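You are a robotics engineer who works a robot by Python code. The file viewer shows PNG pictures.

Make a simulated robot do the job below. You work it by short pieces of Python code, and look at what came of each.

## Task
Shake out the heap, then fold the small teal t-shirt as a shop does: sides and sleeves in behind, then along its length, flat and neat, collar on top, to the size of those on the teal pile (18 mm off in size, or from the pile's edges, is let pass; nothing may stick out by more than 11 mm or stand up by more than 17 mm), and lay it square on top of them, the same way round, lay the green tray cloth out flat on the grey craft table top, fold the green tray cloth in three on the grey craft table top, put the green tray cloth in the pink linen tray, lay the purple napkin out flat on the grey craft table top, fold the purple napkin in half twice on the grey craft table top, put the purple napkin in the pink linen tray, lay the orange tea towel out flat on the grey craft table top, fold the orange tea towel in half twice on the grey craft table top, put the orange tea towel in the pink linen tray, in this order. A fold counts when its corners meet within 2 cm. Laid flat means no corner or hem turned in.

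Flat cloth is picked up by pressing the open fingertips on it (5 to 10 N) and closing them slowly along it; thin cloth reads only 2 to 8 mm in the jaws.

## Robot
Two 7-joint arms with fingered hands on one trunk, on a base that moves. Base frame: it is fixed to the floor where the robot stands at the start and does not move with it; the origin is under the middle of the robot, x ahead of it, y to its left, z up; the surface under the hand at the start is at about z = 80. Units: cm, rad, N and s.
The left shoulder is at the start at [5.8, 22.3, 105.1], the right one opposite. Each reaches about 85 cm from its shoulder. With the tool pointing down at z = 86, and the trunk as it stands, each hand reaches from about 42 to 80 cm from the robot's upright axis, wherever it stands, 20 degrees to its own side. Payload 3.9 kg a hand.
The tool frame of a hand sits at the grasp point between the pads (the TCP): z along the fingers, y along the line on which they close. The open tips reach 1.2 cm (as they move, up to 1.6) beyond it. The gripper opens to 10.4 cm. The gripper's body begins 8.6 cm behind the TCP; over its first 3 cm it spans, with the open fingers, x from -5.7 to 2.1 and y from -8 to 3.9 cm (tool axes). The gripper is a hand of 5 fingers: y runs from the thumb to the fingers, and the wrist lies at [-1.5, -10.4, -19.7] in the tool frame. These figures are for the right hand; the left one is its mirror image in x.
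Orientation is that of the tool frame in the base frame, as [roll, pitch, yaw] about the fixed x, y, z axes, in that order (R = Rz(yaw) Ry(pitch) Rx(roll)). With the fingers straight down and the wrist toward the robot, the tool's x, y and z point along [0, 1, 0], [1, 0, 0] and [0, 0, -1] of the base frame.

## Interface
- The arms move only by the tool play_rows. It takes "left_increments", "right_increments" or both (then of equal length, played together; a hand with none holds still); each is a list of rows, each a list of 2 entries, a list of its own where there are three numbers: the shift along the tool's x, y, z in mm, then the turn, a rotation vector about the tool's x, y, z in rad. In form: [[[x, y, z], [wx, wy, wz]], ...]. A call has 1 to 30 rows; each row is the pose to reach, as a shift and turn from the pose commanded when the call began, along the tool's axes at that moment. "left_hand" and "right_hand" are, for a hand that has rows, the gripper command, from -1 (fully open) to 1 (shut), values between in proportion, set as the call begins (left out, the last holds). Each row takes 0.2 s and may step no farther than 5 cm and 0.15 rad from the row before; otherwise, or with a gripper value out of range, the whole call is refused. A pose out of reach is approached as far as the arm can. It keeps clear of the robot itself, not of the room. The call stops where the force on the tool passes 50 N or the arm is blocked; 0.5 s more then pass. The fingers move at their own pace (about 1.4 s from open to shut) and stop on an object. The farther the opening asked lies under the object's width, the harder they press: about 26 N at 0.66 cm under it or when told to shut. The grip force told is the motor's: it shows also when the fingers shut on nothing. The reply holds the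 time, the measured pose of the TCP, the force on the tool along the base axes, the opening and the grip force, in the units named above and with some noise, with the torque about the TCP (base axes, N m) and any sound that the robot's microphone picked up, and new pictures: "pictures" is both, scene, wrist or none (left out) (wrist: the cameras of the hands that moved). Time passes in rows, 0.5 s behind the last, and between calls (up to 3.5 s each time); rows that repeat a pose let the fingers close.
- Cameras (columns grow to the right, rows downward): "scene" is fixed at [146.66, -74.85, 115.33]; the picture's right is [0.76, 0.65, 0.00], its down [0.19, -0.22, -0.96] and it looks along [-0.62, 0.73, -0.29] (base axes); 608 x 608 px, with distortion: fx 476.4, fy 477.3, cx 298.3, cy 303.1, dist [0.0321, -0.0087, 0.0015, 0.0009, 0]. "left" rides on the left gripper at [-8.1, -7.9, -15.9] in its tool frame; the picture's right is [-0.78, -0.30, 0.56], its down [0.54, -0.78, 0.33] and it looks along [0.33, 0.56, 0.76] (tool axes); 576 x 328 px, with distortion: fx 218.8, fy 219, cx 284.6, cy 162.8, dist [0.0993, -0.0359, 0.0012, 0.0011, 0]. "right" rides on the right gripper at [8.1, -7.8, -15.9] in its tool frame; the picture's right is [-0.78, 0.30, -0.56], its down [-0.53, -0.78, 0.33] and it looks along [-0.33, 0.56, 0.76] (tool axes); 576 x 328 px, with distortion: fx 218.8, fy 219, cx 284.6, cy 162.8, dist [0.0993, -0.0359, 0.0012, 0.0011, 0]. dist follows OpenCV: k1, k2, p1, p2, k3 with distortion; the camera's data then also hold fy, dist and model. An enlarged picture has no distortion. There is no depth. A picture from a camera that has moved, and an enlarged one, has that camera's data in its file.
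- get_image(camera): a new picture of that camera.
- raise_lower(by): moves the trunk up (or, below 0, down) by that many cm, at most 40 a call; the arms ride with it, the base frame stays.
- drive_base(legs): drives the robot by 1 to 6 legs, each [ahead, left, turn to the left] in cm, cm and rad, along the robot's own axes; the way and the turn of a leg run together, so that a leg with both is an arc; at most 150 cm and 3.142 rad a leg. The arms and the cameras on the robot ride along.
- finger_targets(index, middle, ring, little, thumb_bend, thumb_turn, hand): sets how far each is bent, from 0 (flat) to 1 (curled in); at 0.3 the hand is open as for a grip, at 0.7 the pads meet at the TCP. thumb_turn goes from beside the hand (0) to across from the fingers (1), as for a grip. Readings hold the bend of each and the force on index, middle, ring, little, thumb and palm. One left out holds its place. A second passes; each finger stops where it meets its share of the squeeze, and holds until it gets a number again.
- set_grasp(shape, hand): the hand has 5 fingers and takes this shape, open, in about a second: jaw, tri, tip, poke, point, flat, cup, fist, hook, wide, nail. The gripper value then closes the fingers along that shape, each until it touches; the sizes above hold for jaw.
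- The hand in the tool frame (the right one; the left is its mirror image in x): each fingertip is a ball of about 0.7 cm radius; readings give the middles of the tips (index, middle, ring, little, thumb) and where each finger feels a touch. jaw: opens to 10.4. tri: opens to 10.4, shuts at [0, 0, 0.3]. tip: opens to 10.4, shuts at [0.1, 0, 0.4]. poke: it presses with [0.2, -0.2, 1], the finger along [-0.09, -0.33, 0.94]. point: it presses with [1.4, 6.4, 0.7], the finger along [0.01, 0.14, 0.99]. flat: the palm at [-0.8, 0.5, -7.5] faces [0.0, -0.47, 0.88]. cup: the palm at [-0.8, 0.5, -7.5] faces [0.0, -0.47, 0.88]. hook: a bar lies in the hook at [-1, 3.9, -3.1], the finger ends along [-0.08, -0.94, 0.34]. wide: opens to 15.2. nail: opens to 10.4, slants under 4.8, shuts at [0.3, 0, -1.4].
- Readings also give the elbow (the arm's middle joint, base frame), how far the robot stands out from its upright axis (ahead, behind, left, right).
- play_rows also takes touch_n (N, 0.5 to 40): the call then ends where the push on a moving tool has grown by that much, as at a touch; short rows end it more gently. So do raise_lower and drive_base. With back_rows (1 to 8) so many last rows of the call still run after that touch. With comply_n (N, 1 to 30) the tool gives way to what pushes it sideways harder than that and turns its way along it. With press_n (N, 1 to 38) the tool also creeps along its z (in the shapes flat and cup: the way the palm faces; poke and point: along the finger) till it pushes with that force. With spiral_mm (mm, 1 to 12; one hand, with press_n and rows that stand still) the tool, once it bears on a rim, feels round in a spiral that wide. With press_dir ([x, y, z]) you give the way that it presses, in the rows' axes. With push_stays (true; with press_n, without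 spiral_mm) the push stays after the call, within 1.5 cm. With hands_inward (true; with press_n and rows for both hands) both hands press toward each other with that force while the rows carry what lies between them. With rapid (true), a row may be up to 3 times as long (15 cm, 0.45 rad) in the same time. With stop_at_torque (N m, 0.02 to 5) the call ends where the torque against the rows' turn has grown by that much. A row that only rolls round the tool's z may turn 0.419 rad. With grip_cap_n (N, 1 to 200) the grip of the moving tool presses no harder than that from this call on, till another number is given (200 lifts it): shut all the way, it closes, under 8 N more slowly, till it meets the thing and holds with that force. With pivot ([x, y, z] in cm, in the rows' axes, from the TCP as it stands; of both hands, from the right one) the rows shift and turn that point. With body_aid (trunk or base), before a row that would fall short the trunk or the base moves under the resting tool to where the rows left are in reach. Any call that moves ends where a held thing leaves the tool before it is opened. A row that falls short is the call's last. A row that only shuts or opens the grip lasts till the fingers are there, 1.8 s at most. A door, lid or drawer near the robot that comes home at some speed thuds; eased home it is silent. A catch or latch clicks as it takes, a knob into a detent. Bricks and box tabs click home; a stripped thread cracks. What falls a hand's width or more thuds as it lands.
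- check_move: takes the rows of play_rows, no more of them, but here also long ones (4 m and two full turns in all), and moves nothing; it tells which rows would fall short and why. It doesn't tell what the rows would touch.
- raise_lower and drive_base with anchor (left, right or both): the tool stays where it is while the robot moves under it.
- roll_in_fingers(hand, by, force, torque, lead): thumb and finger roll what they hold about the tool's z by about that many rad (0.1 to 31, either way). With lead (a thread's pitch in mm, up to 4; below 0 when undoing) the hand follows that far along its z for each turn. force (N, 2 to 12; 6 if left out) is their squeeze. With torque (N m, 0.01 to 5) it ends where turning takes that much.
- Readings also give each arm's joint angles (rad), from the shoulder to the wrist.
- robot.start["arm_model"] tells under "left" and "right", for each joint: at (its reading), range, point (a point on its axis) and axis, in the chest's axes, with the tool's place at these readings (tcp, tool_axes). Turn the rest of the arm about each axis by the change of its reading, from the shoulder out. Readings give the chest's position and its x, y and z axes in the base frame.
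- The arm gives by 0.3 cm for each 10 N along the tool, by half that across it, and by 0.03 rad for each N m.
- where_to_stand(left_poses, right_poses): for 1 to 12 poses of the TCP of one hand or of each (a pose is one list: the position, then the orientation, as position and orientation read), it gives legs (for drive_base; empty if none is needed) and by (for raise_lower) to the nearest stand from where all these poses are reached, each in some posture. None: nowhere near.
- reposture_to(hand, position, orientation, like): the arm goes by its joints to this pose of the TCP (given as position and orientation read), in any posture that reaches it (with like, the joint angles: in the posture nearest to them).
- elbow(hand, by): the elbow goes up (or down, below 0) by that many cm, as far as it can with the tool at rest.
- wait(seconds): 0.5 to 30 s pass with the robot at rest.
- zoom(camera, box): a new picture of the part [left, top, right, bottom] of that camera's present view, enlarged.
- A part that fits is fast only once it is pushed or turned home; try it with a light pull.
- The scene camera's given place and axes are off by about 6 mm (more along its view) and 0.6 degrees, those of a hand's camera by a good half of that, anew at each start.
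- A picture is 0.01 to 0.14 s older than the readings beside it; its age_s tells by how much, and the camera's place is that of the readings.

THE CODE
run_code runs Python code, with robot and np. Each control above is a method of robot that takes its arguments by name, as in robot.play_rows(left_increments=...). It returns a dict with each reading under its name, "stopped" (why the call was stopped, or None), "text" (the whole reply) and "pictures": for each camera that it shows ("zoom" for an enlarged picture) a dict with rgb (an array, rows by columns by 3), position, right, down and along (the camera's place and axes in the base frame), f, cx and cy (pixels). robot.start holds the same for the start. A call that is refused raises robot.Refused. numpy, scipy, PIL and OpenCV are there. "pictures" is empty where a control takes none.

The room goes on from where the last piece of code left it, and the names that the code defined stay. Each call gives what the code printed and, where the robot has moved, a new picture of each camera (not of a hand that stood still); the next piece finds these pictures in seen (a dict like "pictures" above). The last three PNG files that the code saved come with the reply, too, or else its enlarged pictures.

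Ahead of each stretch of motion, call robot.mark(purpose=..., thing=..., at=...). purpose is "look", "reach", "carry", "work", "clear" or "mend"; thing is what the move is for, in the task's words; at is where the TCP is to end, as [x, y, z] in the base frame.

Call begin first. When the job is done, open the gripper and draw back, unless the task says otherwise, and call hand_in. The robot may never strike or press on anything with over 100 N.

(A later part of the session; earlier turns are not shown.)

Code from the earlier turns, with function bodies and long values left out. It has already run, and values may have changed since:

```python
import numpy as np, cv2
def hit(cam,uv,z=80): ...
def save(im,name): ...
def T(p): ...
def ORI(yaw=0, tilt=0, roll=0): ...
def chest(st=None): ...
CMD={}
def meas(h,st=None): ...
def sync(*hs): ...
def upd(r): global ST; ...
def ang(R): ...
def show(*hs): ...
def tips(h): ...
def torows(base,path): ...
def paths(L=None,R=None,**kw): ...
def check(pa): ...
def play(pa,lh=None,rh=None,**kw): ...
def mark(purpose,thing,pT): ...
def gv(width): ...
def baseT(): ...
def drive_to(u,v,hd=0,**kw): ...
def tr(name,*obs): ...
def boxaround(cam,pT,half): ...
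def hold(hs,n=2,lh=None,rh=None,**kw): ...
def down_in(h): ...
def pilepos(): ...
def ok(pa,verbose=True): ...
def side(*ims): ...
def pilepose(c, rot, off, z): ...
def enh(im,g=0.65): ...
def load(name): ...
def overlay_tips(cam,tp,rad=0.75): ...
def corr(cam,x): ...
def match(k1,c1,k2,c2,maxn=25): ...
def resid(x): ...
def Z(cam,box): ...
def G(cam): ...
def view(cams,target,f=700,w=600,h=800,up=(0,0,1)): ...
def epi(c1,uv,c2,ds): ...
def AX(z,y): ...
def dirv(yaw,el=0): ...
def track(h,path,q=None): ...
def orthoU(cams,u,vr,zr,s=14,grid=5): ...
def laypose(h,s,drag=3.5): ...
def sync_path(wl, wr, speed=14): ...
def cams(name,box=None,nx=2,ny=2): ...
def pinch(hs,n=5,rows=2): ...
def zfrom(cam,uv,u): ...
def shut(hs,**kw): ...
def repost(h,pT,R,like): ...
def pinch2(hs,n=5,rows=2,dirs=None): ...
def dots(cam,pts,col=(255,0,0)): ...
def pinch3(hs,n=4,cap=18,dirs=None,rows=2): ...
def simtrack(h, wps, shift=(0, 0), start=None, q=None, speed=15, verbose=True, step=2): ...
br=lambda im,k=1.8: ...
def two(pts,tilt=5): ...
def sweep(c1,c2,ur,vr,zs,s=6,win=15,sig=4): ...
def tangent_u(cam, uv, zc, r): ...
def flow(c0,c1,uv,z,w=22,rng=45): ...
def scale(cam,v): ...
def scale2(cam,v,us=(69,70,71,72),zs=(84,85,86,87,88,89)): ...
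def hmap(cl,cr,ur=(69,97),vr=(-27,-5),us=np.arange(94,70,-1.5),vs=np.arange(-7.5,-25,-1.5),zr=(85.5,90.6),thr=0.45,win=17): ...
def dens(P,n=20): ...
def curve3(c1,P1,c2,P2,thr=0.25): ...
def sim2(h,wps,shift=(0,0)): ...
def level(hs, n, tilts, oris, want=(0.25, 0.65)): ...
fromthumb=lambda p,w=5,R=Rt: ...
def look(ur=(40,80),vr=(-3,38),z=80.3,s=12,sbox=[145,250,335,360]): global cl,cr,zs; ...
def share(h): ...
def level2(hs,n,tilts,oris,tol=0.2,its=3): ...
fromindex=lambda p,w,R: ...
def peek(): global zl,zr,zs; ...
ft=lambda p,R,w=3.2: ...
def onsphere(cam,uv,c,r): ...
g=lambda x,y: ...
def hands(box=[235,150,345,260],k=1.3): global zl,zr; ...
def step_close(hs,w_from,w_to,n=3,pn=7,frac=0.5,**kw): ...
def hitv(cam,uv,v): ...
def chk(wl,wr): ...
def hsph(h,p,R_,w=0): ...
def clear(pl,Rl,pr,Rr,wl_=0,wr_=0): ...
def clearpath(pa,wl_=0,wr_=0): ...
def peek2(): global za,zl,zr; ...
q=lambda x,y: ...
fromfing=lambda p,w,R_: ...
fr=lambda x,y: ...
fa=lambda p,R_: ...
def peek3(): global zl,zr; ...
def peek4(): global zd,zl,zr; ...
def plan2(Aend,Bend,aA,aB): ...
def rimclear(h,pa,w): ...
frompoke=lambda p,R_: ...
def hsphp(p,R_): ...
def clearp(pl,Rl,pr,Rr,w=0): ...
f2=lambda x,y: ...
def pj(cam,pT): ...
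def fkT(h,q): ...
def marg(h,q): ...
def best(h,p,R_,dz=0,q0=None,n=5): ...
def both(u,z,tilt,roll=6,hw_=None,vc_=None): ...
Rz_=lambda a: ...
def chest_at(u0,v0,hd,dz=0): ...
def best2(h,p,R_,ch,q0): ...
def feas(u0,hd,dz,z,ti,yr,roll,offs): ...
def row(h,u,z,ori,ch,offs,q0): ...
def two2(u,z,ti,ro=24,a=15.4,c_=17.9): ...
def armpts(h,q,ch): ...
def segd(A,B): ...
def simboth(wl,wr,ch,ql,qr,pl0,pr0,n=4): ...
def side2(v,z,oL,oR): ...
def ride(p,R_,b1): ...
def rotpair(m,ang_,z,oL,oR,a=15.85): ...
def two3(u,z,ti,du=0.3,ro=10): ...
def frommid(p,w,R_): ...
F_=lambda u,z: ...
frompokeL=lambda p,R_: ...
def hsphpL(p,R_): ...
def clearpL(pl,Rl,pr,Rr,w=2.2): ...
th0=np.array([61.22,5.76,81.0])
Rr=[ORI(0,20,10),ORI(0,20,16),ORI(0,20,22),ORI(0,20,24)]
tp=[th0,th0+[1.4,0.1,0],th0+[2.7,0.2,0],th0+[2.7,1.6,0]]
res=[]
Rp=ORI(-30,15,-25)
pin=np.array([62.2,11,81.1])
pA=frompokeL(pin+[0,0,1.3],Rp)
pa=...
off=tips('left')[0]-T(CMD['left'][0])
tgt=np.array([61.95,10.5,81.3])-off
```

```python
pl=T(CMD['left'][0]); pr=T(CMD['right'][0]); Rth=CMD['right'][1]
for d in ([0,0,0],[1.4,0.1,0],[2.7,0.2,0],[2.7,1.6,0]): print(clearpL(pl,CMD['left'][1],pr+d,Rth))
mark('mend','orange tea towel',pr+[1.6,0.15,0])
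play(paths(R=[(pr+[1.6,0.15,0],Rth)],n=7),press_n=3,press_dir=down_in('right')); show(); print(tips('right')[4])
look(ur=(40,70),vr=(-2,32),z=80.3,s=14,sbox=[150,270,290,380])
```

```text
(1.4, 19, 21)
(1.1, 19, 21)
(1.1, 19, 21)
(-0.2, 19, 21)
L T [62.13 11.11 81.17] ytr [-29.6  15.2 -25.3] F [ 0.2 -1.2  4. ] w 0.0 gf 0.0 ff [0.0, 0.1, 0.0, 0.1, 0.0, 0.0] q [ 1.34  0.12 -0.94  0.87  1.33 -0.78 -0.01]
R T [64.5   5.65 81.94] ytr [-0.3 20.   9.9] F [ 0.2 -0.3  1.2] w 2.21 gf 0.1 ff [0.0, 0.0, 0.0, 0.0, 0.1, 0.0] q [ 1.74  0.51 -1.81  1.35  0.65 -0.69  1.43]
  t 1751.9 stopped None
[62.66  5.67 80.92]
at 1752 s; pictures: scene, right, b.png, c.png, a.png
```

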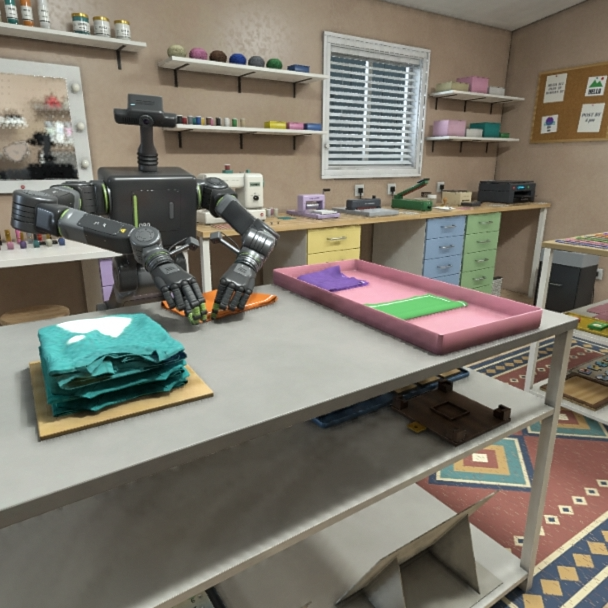

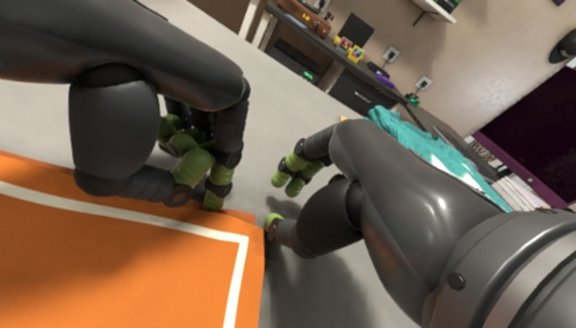

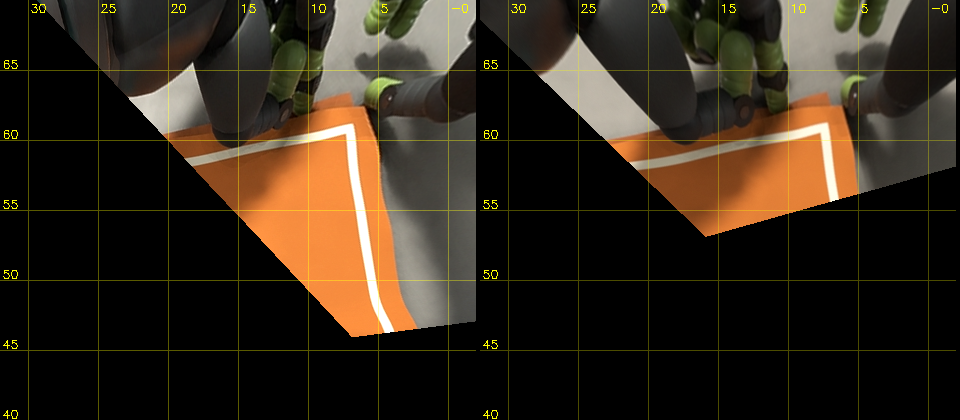

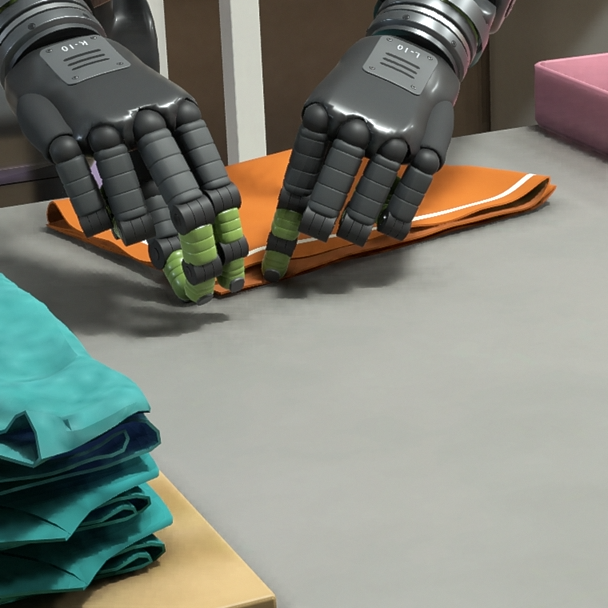

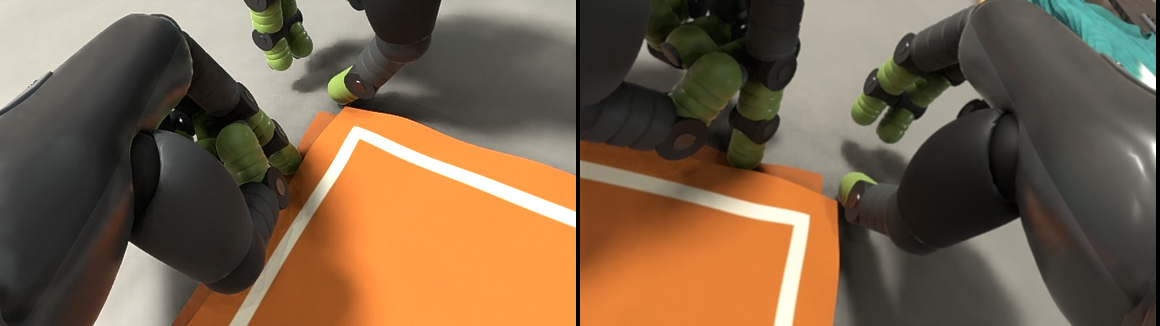

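```python
zl=Z('left',[295,150,365,220]); zr=Z('right',[225,185,295,255]); zs=Z('scene',[185,305,225,345])
save(side(br(zl['rgb'],1.3),br(zr['rgb'],1.4)),'a.png'); save(br(zs['rgb'],1.3),'b.png')
print(zl['rgb'].shape, zr['rgb'].shape, zs['rgb'].shape)
```

```text
(326, 576, 3) (326, 576, 3) (608, 608, 3)
at 1752 s; pictures: a.png, b.png
```

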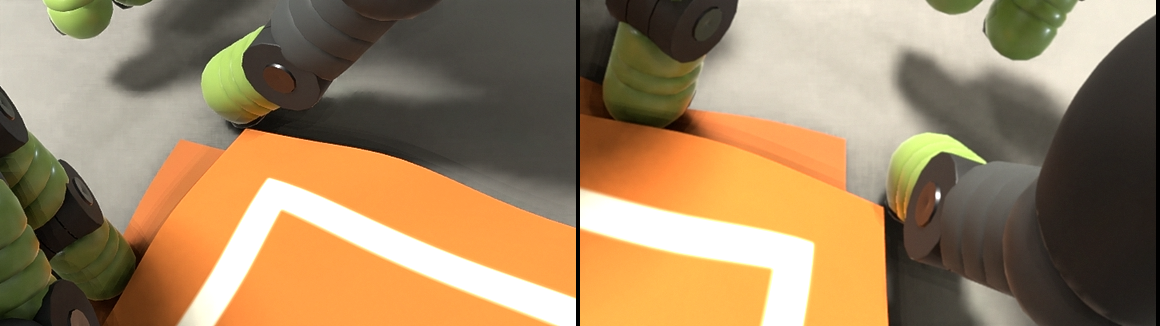

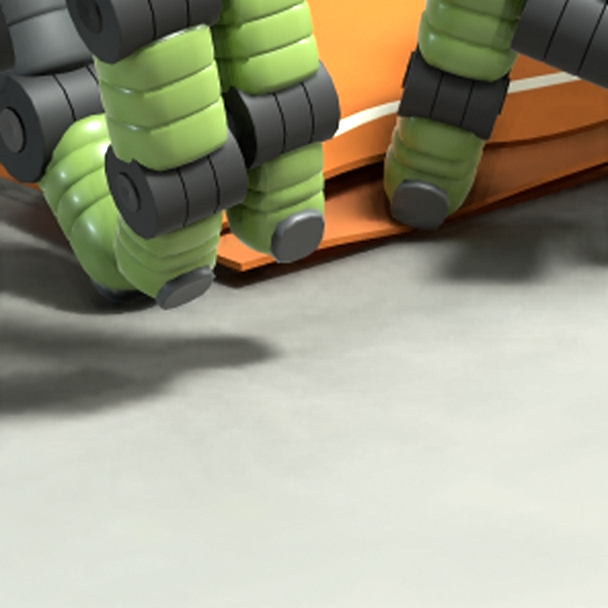

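```python
tr('C0',(zl,(248,129)),(zr,(304,207)))
tr('C1',(zl,(183,140)),(zr,(265,140)))
print(tips('right')[4], tips('left')[0])
z1=Z('scene',[150,285,190,325]); z2=Z('scene',[245,275,285,315])
save(side(br(z1['rgb'],1.3),z2['rgb']),'a.png')
save(side(Z('left',[400,150,576,328])['rgb'],Z('right',[0,120,280,328])['rgb']),'b.png')
```

```text
C0 [62.06  6.31 80.75] [0.05 0.05]
C1 [62.98  7.31 80.78] [0.04 0.04]
[62.66  5.67 80.92] [62.12 10.81 80.97]
at 1752 s; pictures: a.png, b.png
```

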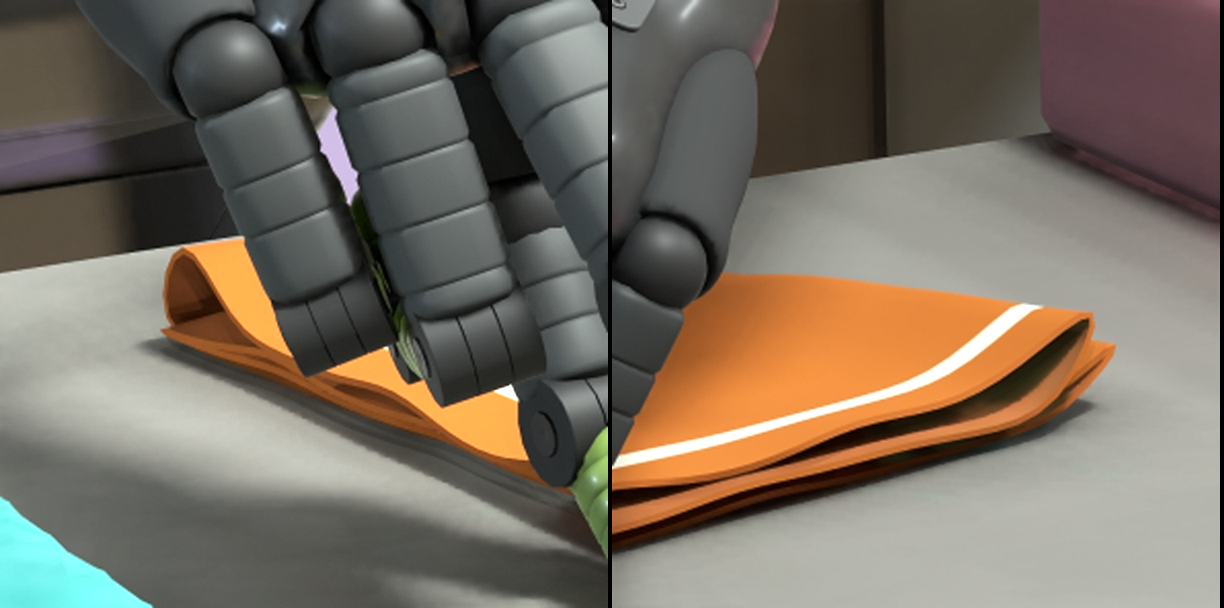

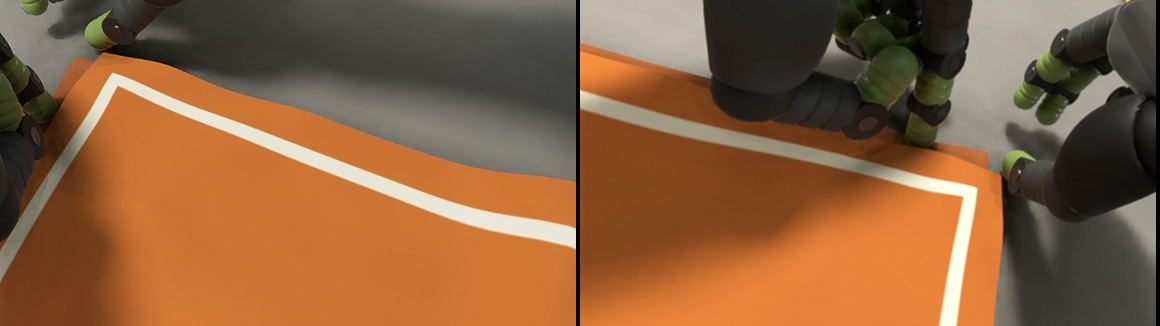

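```python
Rq=ORI(0,20,14); wq=4.0
pq=fromthumb((43.0,4.2,84.3),wq,Rq)
pr=T(CMD['right'][0])
wps=[(pr+[0,-0.6,2.2],ORI(0,20,11)),((55,3.8,85.8),Rq),(pq,Rq)]
pa=paths(R=wps,speed=14)
pl=T(CMD['left'][0])
print(min(clearpL(pl,CMD['left'][1],T(a[0]),a[1],wq) for a in pa['right']), sim2('right',wps))
if ok(pa):
    mark('mend','orange tea towel',pq)
    play({'right':pa['right'][:3]}); play({'right':pa['right'][3:]},rh=gv(wq)); show(); print(tips('right'))
    look(ur=(38,68),vr=(-2,32),z=80.5,s=14,sbox=[140,270,250,360])
```

```text
(1.9, 19, 21) (np.float64(0.0), array([ 1.77,  0.53, -1.81,  1.35,  0.46, -1.04,  1.38]), array([ 1.8 ,  0.92, -1.76,  2.19,  0.73, -0.67,  1.68]), array([ 1.77,  0.92, -1.77,  2.19,  0.46, -1.04,  1.68]), array([ 18., -30., 104.]))
OK
L T [62.1  11.19 80.9 ] ytr [-29.6  15.2 -25.3] F [ 0.9 -1.8  4.2] w 0.0 gf 0.0 ff [0.5, 0.0, 0.0, 0.0, 0.0, 0.1] q [ 1.34  0.12 -0.94  0.85  1.33 -0.78 -0.03]
R T [45.44  4.3  85.42] ytr [ 0.1 19.9 14.3] F [-0.3 -0.1  0.2] w 3.72 gf 0.1 ff [0.1, 0.1, 0.1, 0.0, 0.1, 0.1] q [ 1.76  0.92 -1.76  2.19  0.46 -1.04  1.69]
  t 1756.0 stopped None
[[48.07  5.32 86.17]
 [48.22  3.7  85.85]
 [43.14  0.5  89.59]
 [43.   -0.8  89.9 ]
 [42.91  4.37 84.26]]
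at 1756 s; pictures: scene, right, b.png, c.png, a.png
```

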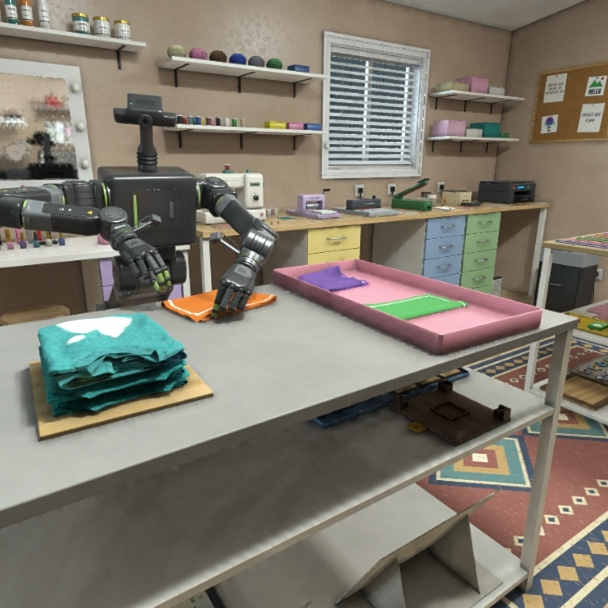

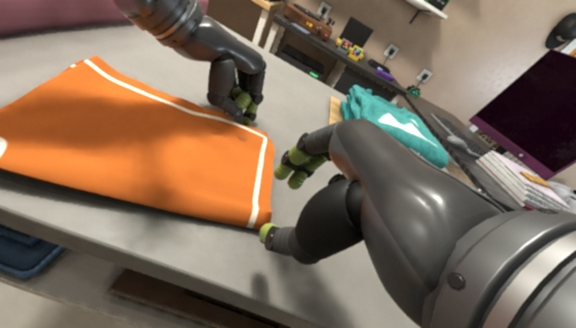

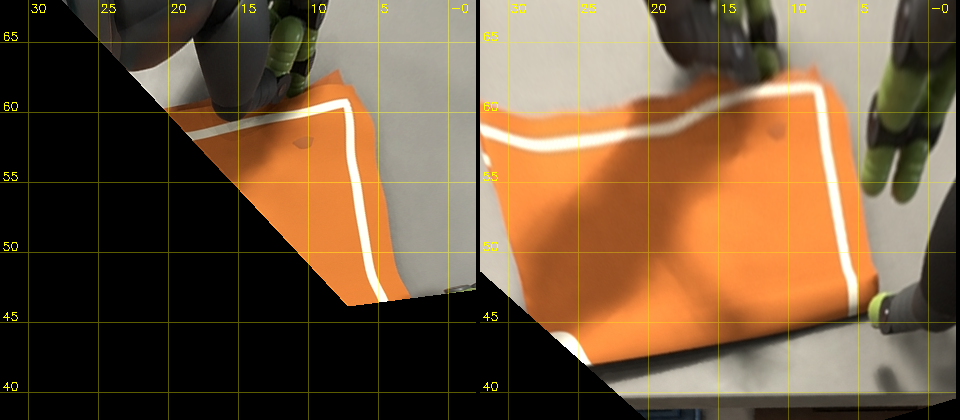

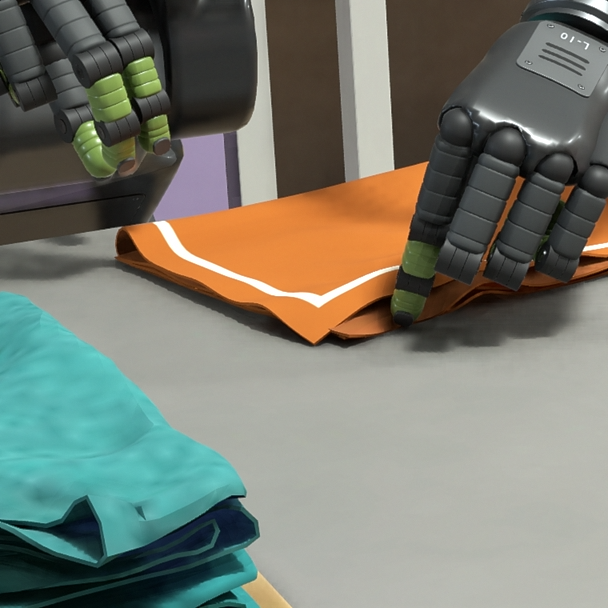

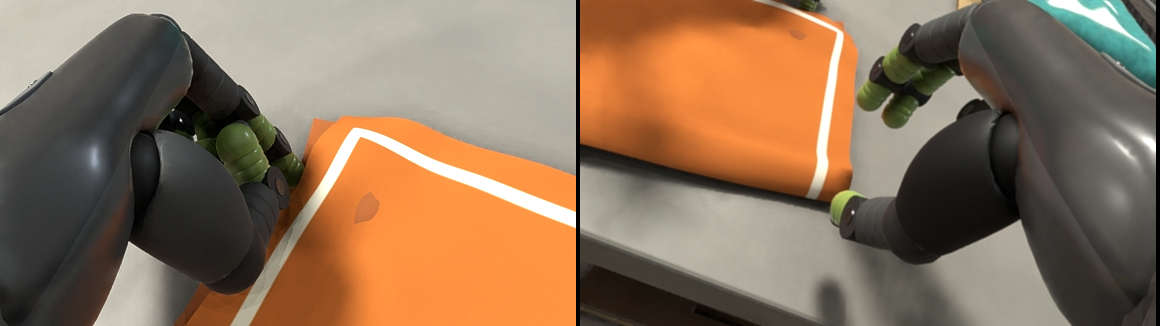

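```python
zs=Z('scene',[180,295,240,340]); zl=Z('left',[280,150,390,240]); zr=Z('right',[215,110,295,160])
save(br(zs['rgb'],1.3),'a.png'); save(side(br(zl['rgb'],1.3),br(zr['rgb'],1.2)),'b.png')
z1=Z('scene',[150,285,190,325]); zr2=Z('right',[200,190,290,250])
save(side(br(z1['rgb'],1.3),zr2['rgb']),'c.png')
print(tips('left')[0])
```

```text
[61.25 11.25 80.87]
at 1756 s; pictures: a.png, b.png, c.png
```

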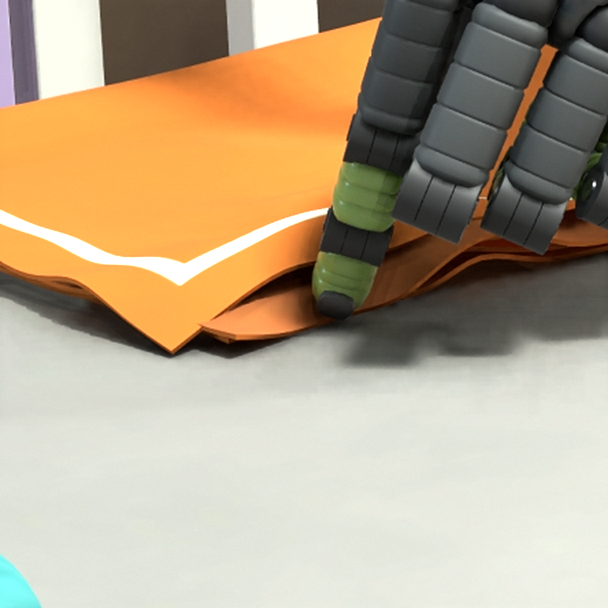

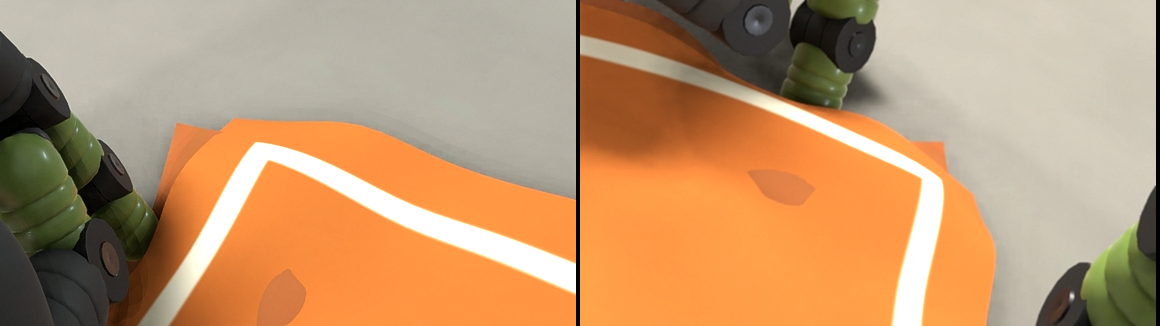

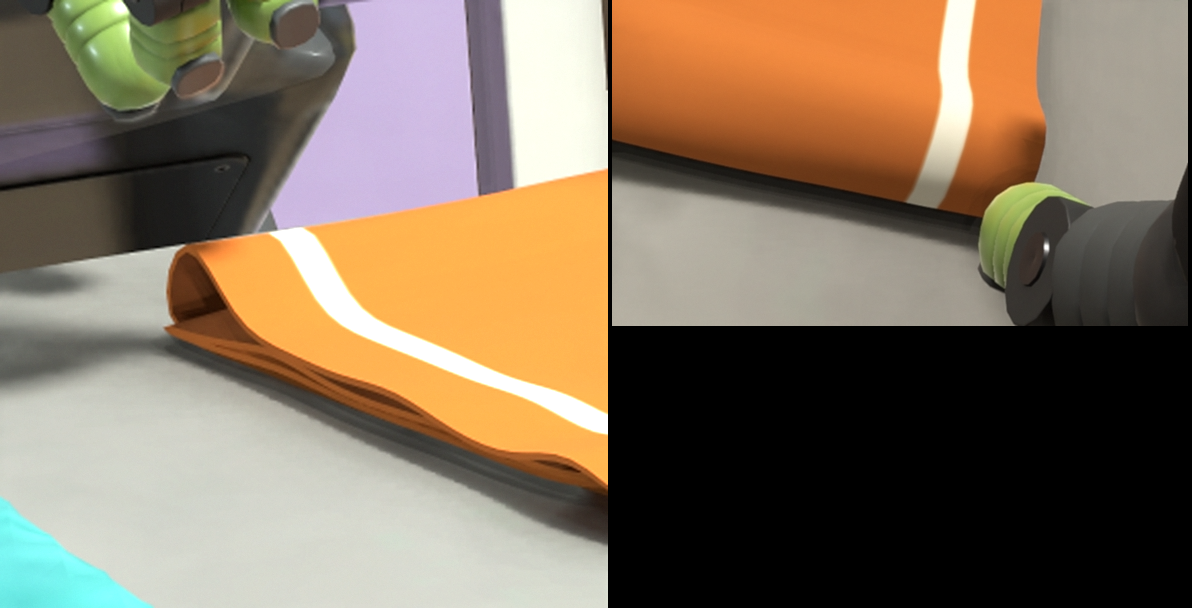

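```python
sync('left'); pl=T(CMD['left'][0])
mark('mend','orange tea towel',pl+[1.2,1.0,3])
play(paths(L=[(pl+[0.5,0,0.5],Rp),(pl+[1.2,1.0,3],Rp)],speed=6)); show(); print(tips('left')[0])
look(ur=(38,68),vr=(-2,32),z=80.5,s=14,sbox=[150,270,290,360])
```

```text
L T [63.43 12.04 83.68] ytr [-30.3  14.6 -24.7] F [-0.1 -0.   0.3] w 0.0 gf 0.0 ff [0.0, 0.1, 0.1, 0.0, 0.0, 0.0] q [ 1.4   0.1  -0.91  0.79  1.36 -0.84 -0.07]
R T [45.47  4.32 85.43] ytr [ 0.1 19.9 14.3] F [ 0.9 -0.2 -0.1] w 3.72 gf 0.1 ff [0.0, 0.0, 0.1, 0.1, 0.0, 0.1] q [ 1.76  0.92 -1.76  2.19  0.46 -1.04  1.68]
  t 1757.2 stopped None
[63.07 11.8  83.54]
at 1757 s; pictures: scene, left, b.png, c.png, a.png
```

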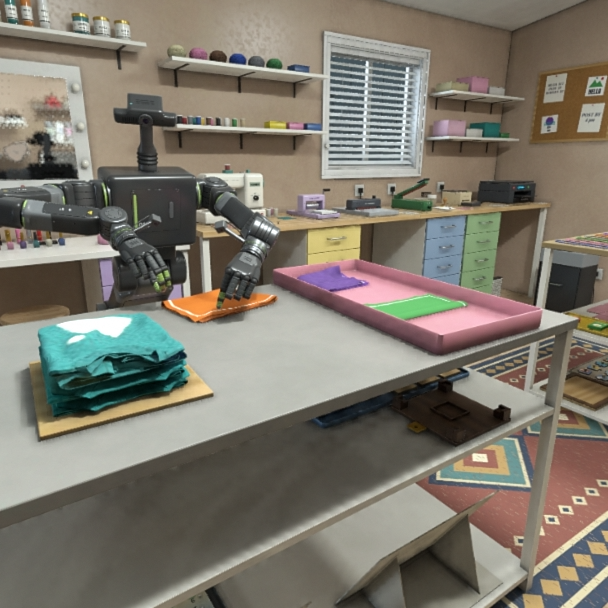

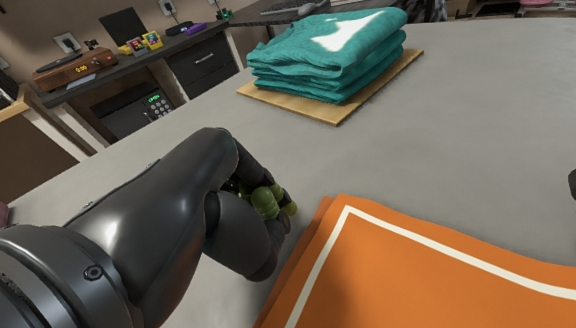

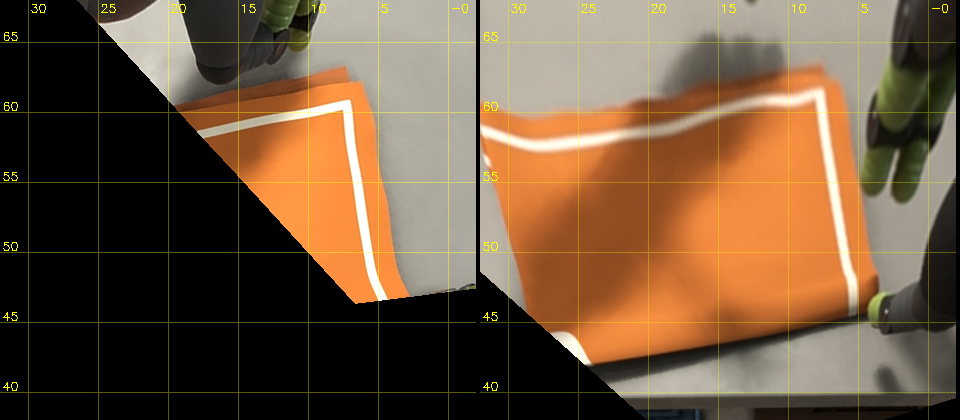

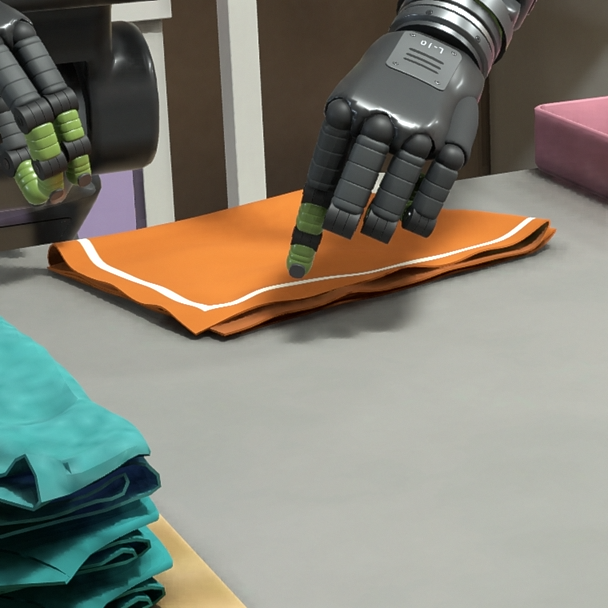

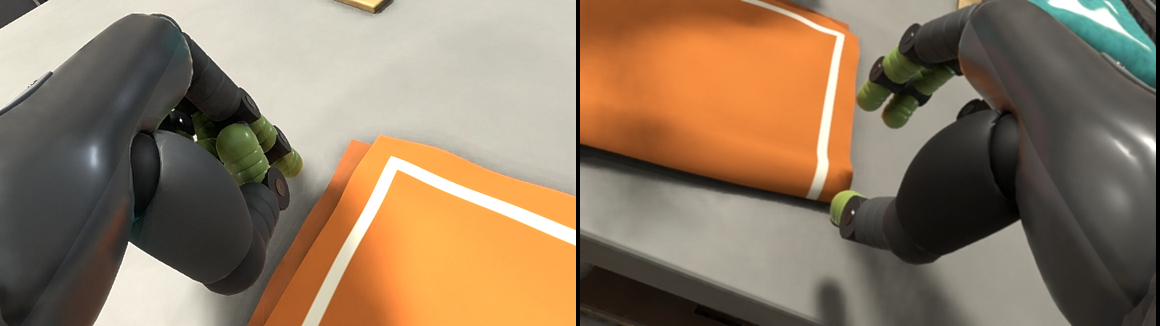

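```python
z1=Z('scene',[150,285,190,325]); zr2=Z('right',[215,185,285,245]); zs=Z('scene',[185,305,225,335]); zl=Z('left',[300,170,370,230])
save(side(br(z1['rgb'],1.3),zr2['rgb']),'a.png'); save(side(br(zs['rgb'],1.3),br(zl['rgb'],1.2)),'b.png')
```

```text
at 1757 s; pictures: a.png, b.png
```

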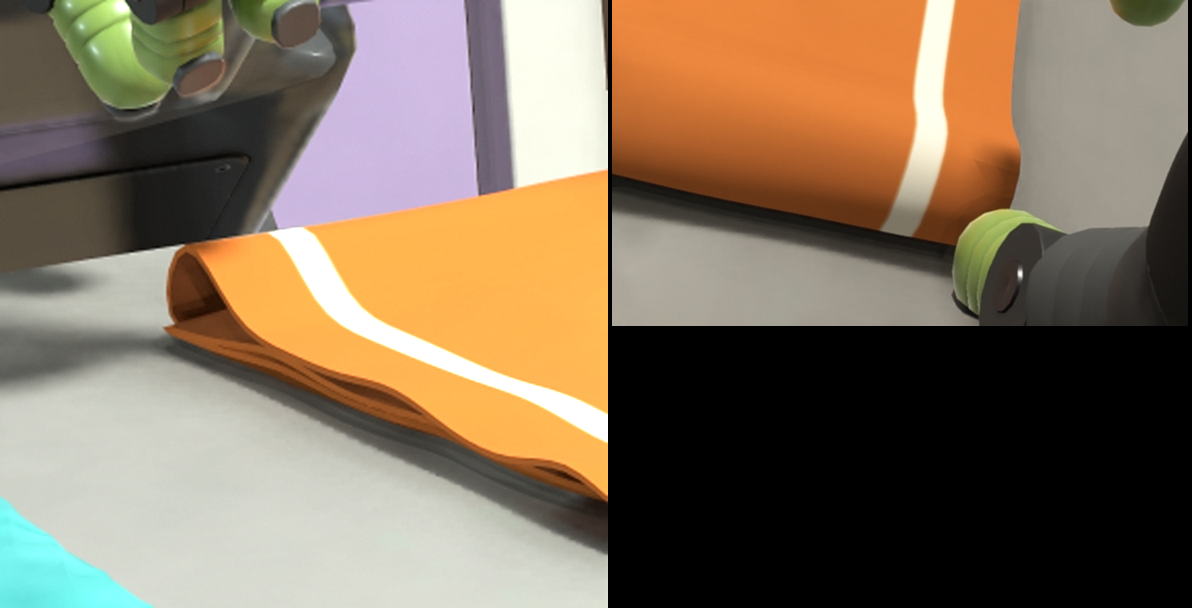

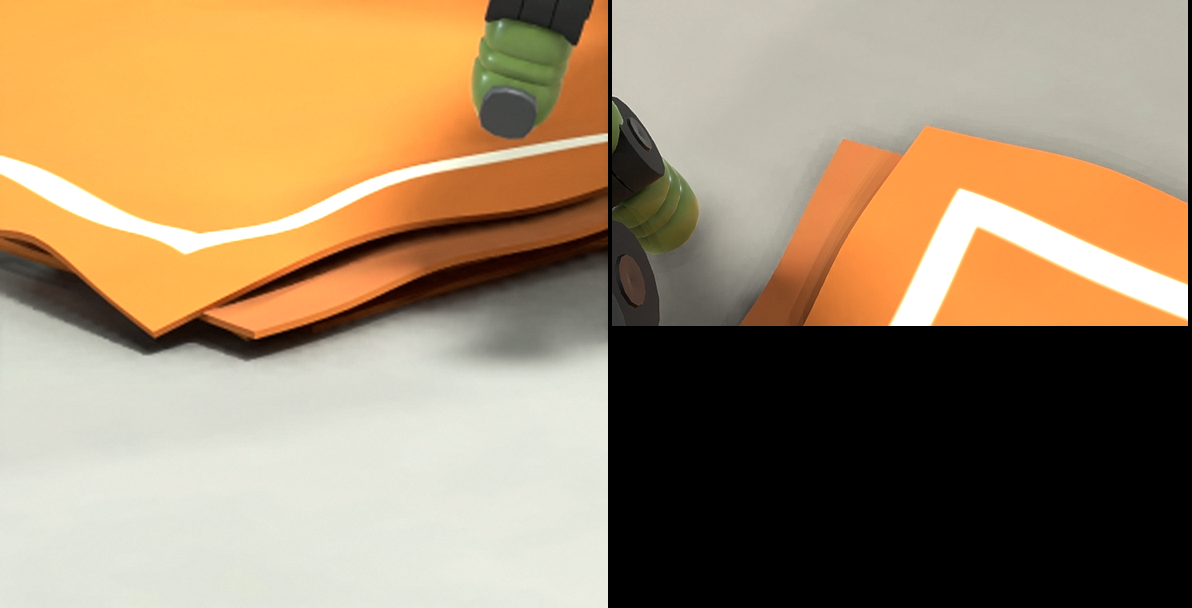

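```python
edge_r=[(1018-612,20),(1014-612,80),(1012-612,115),(1016-612,135),(1021-612,155),(1019-612,180),(1013-612,210),(1005-612,240),(1000-612,255)]
curve3(z1,[(175,320),(168,295),(174,262),(187,249),(205,268),(222,300),(250,335),(300,362)],zr2,edge_r,thr=0.6)
tr('C0',(zl,(925-612,127)),(zs,(155,334)))
tr('C1',(zl,(843-612,140)),(zs,(254,332)))
for q in [(616-612,175),(750-612,203),(880-612,232),(950-612,244)]: print(np.round(T(hit(zr2,q,80.5)),2))
print(pj(z1,tips('right')[4]), pj(zr2,tips('right')[4]))
```

```text
(175, 320) [[47.2, 3.5, 80.6]]
(168, 295) [[46.7, 3.5, 80.9]]
(174, 262) [[46.7, 3.7, 81.5]]
(187, 249) [[47.0, 3.8, 81.8]]
(205, 268) [[47.6, 3.9, 81.6]]
(222, 300) [[48.2, 3.9, 81.2]]
(250, 335) [[49.2, 4.1, 80.8]]
(300, 362) [[50.9, 4.3, 80.7]]
C0 [62.27  6.31 80.31] [0.13 0.13]
C1 [63.31  7.48 80.42] [0.12 0.12]
[44.32 10.18 80.5 ]
[44.85  7.97 80.5 ]
[45.36  5.67 80.5 ]
[45.73  4.38 80.5 ]
[133.7  42.2] [381.7 266.7]
at 1757 s; pictures: none, as the robot has not moved
```

```python
print(np.round(T(hit(zr2,(1021-612,155),82.1)),2), np.round(T(hit(zr2,(933-612,135),82.1)),2))
Rq=CMD['right'][1]; offr=tips('right')[4]-T(meas('right')[0]); print(offr)
offr=fromthumb((0,0,0),3.8,Rq); print(offr)
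P=[(44.3,5.05,83.1),(45.2,5.25,82.65),(46.0,5.45,82.4)]
mark('mend','orange tea towel',np.array(P[-1])+offr)
play(paths(R=[(np.array(p)+offr,Rq) for p in P],speed=3.5)); show('right'); print(tips('right')[4])
z1=Z('scene',[150,285,190,325]); zr2=Z('right',[195,175,305,255])
save(side(br(z1['rgb'],1.3),zr2['rgb']),'a.png')
```

```text
[46.95  3.92 82.1 ] [46.53  5.58 82.1 ]
[-2.53  0.07 -1.16]
[ 2.37 -0.07  1.15]
R T [48.33  5.41 83.44] ytr [ 0.1 19.8 14.3] F [-0.2 -0.8  0.1] w 3.72 gf 0.1 ff [0.1, 0.1, 0.0, 0.1, 0.1, 0.0] q [ 1.71  0.84 -1.75  2.07  0.42 -0.99  1.68]
  t 1759.1 stopped None
[45.81  5.47 82.29]
at 1759 s; pictures: scene, right, a.png
```

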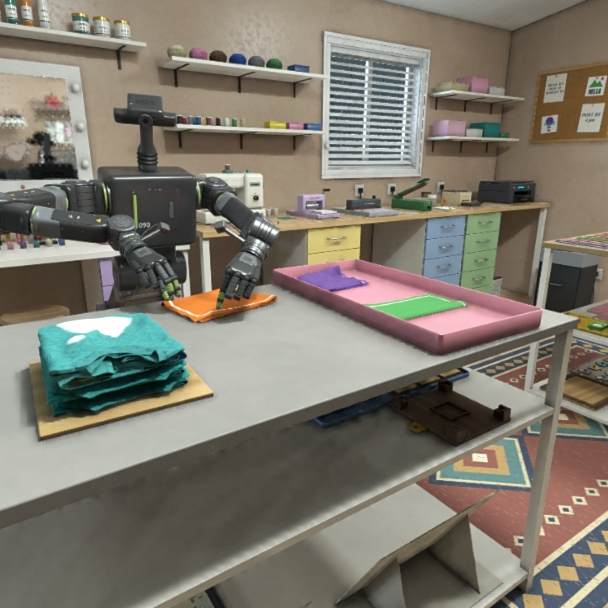

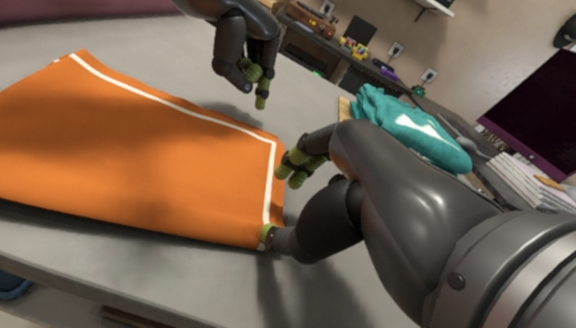

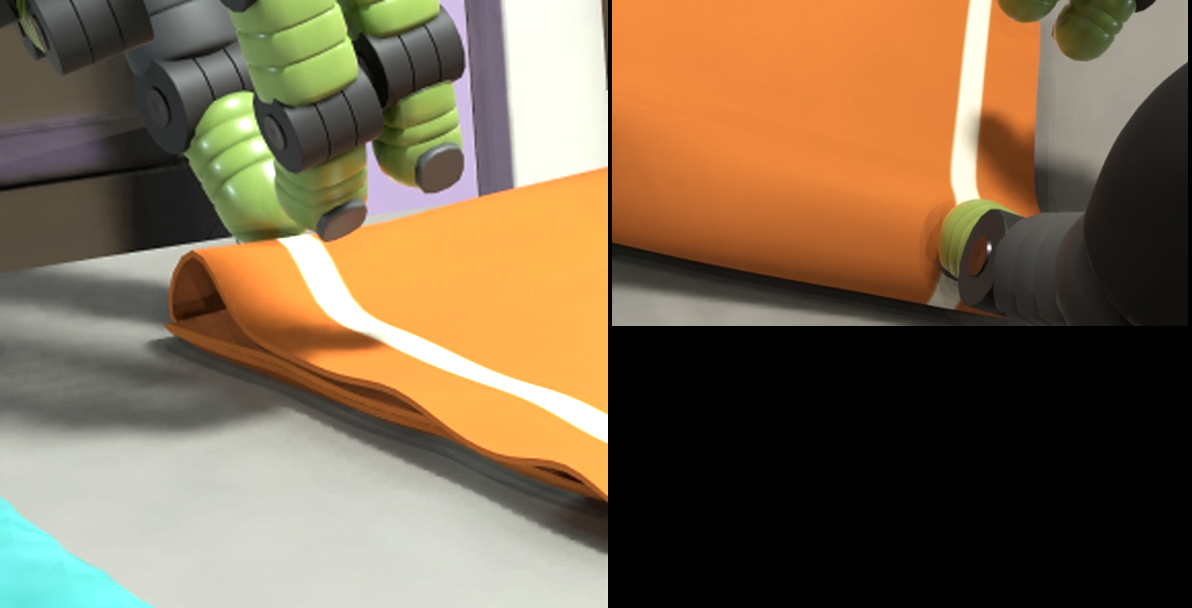

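```python
P=[(46.7,5.6,82.2),(47.35,5.75,81.85)]
mark('mend','orange tea towel',np.array(P[-1])+offr)
play(paths(R=[(np.array(p)+offr,Rq) for p in P],speed=2.5)); show('right'); print(tips('right')[4])
z1=Z('scene',[150,285,190,325]); zr2=Z('right',[195,175,305,255]); zl=Z('left',[300,170,370,230])
save(side(br(z1['rgb'],1.3),zr2['rgb']),'a.png'); save(zl['rgb'],'b.png')
```

```text
R T [49.76  5.62 82.88] ytr [ 0.1 19.8 14.3] F [0.2 0.1 0.3] w 3.73 gf 0.0 ff [0.0, 0.1, 0.0, 0.0, 0.0, 0.0] q [ 1.72  0.81 -1.77  2.01  0.42 -0.96  1.69]
  t 1760.3 stopped None
[47.23  5.69 81.73]
at 1760 s; pictures: scene, right, a.png, b.png
```

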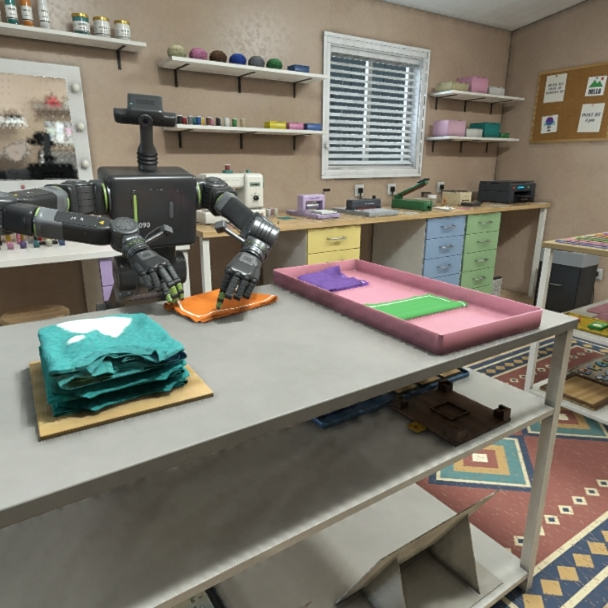

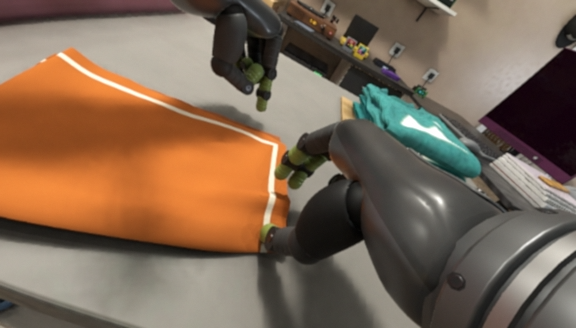

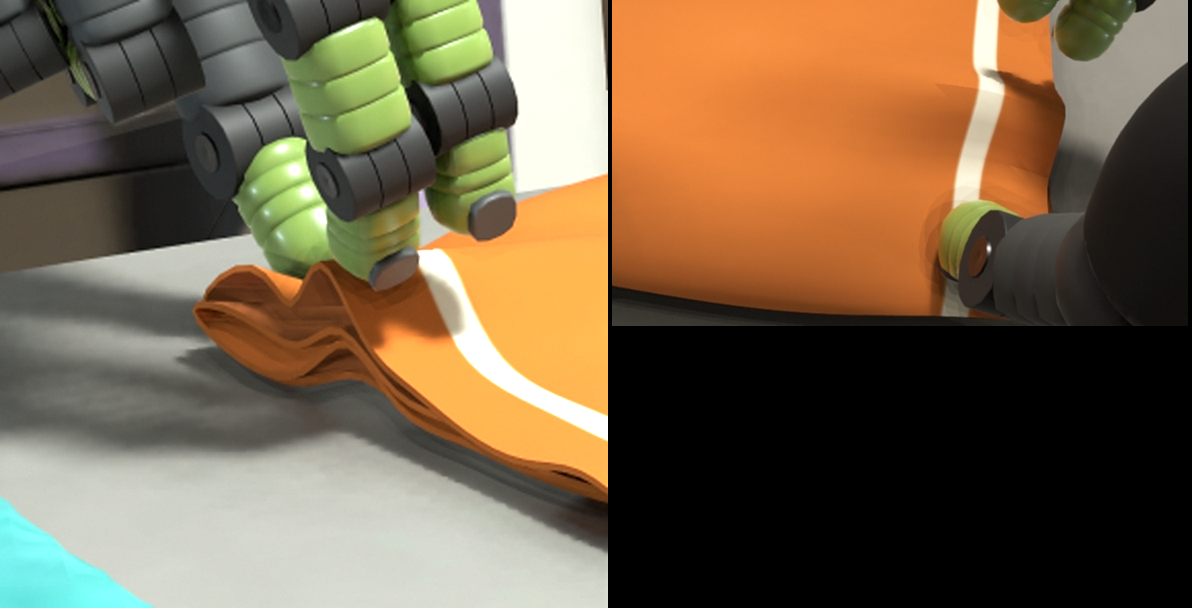

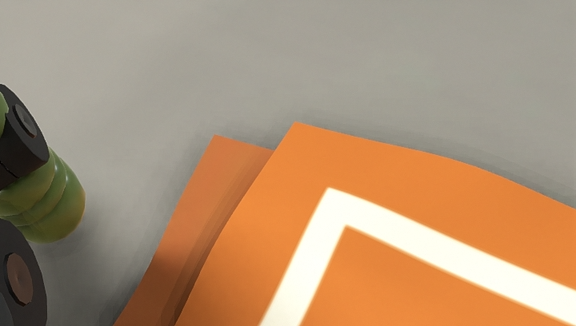

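```python
zr3=Z('right',[225,205,305,275])
save(br(zr3['rgb'],1.5),'a.png')
for q in [(616-612,288),(750-612,305),(880-612,316),(950-612,316)]: print(np.round(T(hit(zr2,q,80.5)),2),np.round(T(hit(zr2,q,81)),2))
for q in [(195,312),(243,267),(295,305),(320,262),(290,385),(350,375)]: print(q,np.round(hitv(z1,q,3.7),2))
```

```text
[44.45 11.52 80.5 ] [44.21 11.47 81.  ]
[45.08  9.33 80.5 ] [44.82  9.34 81.  ]
[45.86  7.02 80.5 ] [45.57  7.1  81.  ]
[46.43  5.69 80.5 ] [46.13  5.82 81.  ]
(195, 312) [47.52  3.7  80.82]
(243, 267) [50.34  3.7  82.3 ]
(295, 305) [52.92  3.7  82.33]
(320, 262) [54.36  3.7  83.39]
(290, 385) [52.35  3.7  80.85]
(350, 375) [55.44  3.7  81.84]
at 1760 s; pictures: a.png
```

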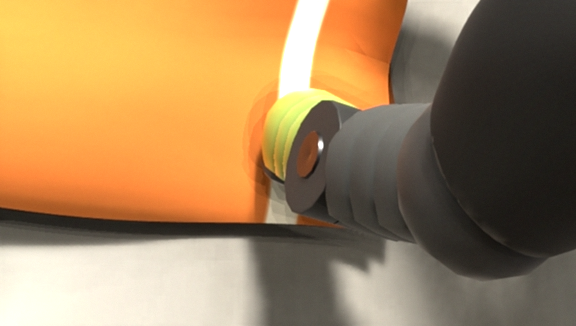

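```python
p=T(CMD['right'][0])
mark('mend','orange tea towel',p+[-0.9,-0.2,-0.5])
play(paths(R=[(p+[0.15,0.03,-0.4],Rq)],n=2)); show('right')
hold(['right'],5,press_n=4,press_dir=down_in('right')); show('right'); print(tips('right')[4])
z1=Z('scene',[150,285,190,325]); zr2=Z('right',[195,175,305,265])
save(side(br(z1['rgb'],1.3),zr2['rgb']),'a.png')
```

```text
R T [49.85  5.81 82.64] ytr [ 0.1 19.8 14.3] F [-0.4  0.7  1.8] w 3.95 gf 0.0 ff [0.1, 0.0, 0.0, 0.0, 0.0, 0.0] q [ 1.71  0.81 -1.77  2.    0.42 -0.96  1.69]
  t 1761.3 stopped None
R T [49.83  5.88 82.58] ytr [ 0.1 19.8 14.3] F [-0.4  0.2  2.2] w 3.97 gf 0.0 ff [0.1, 0.0, 0.0, 0.1, 0.1, 0.1] q [ 1.71  0.81 -1.77  2.    0.42 -0.96  1.69]
  t 1762.8 stopped None
[47.3   5.94 81.43]
at 1763 s; pictures: scene, right, a.png
```

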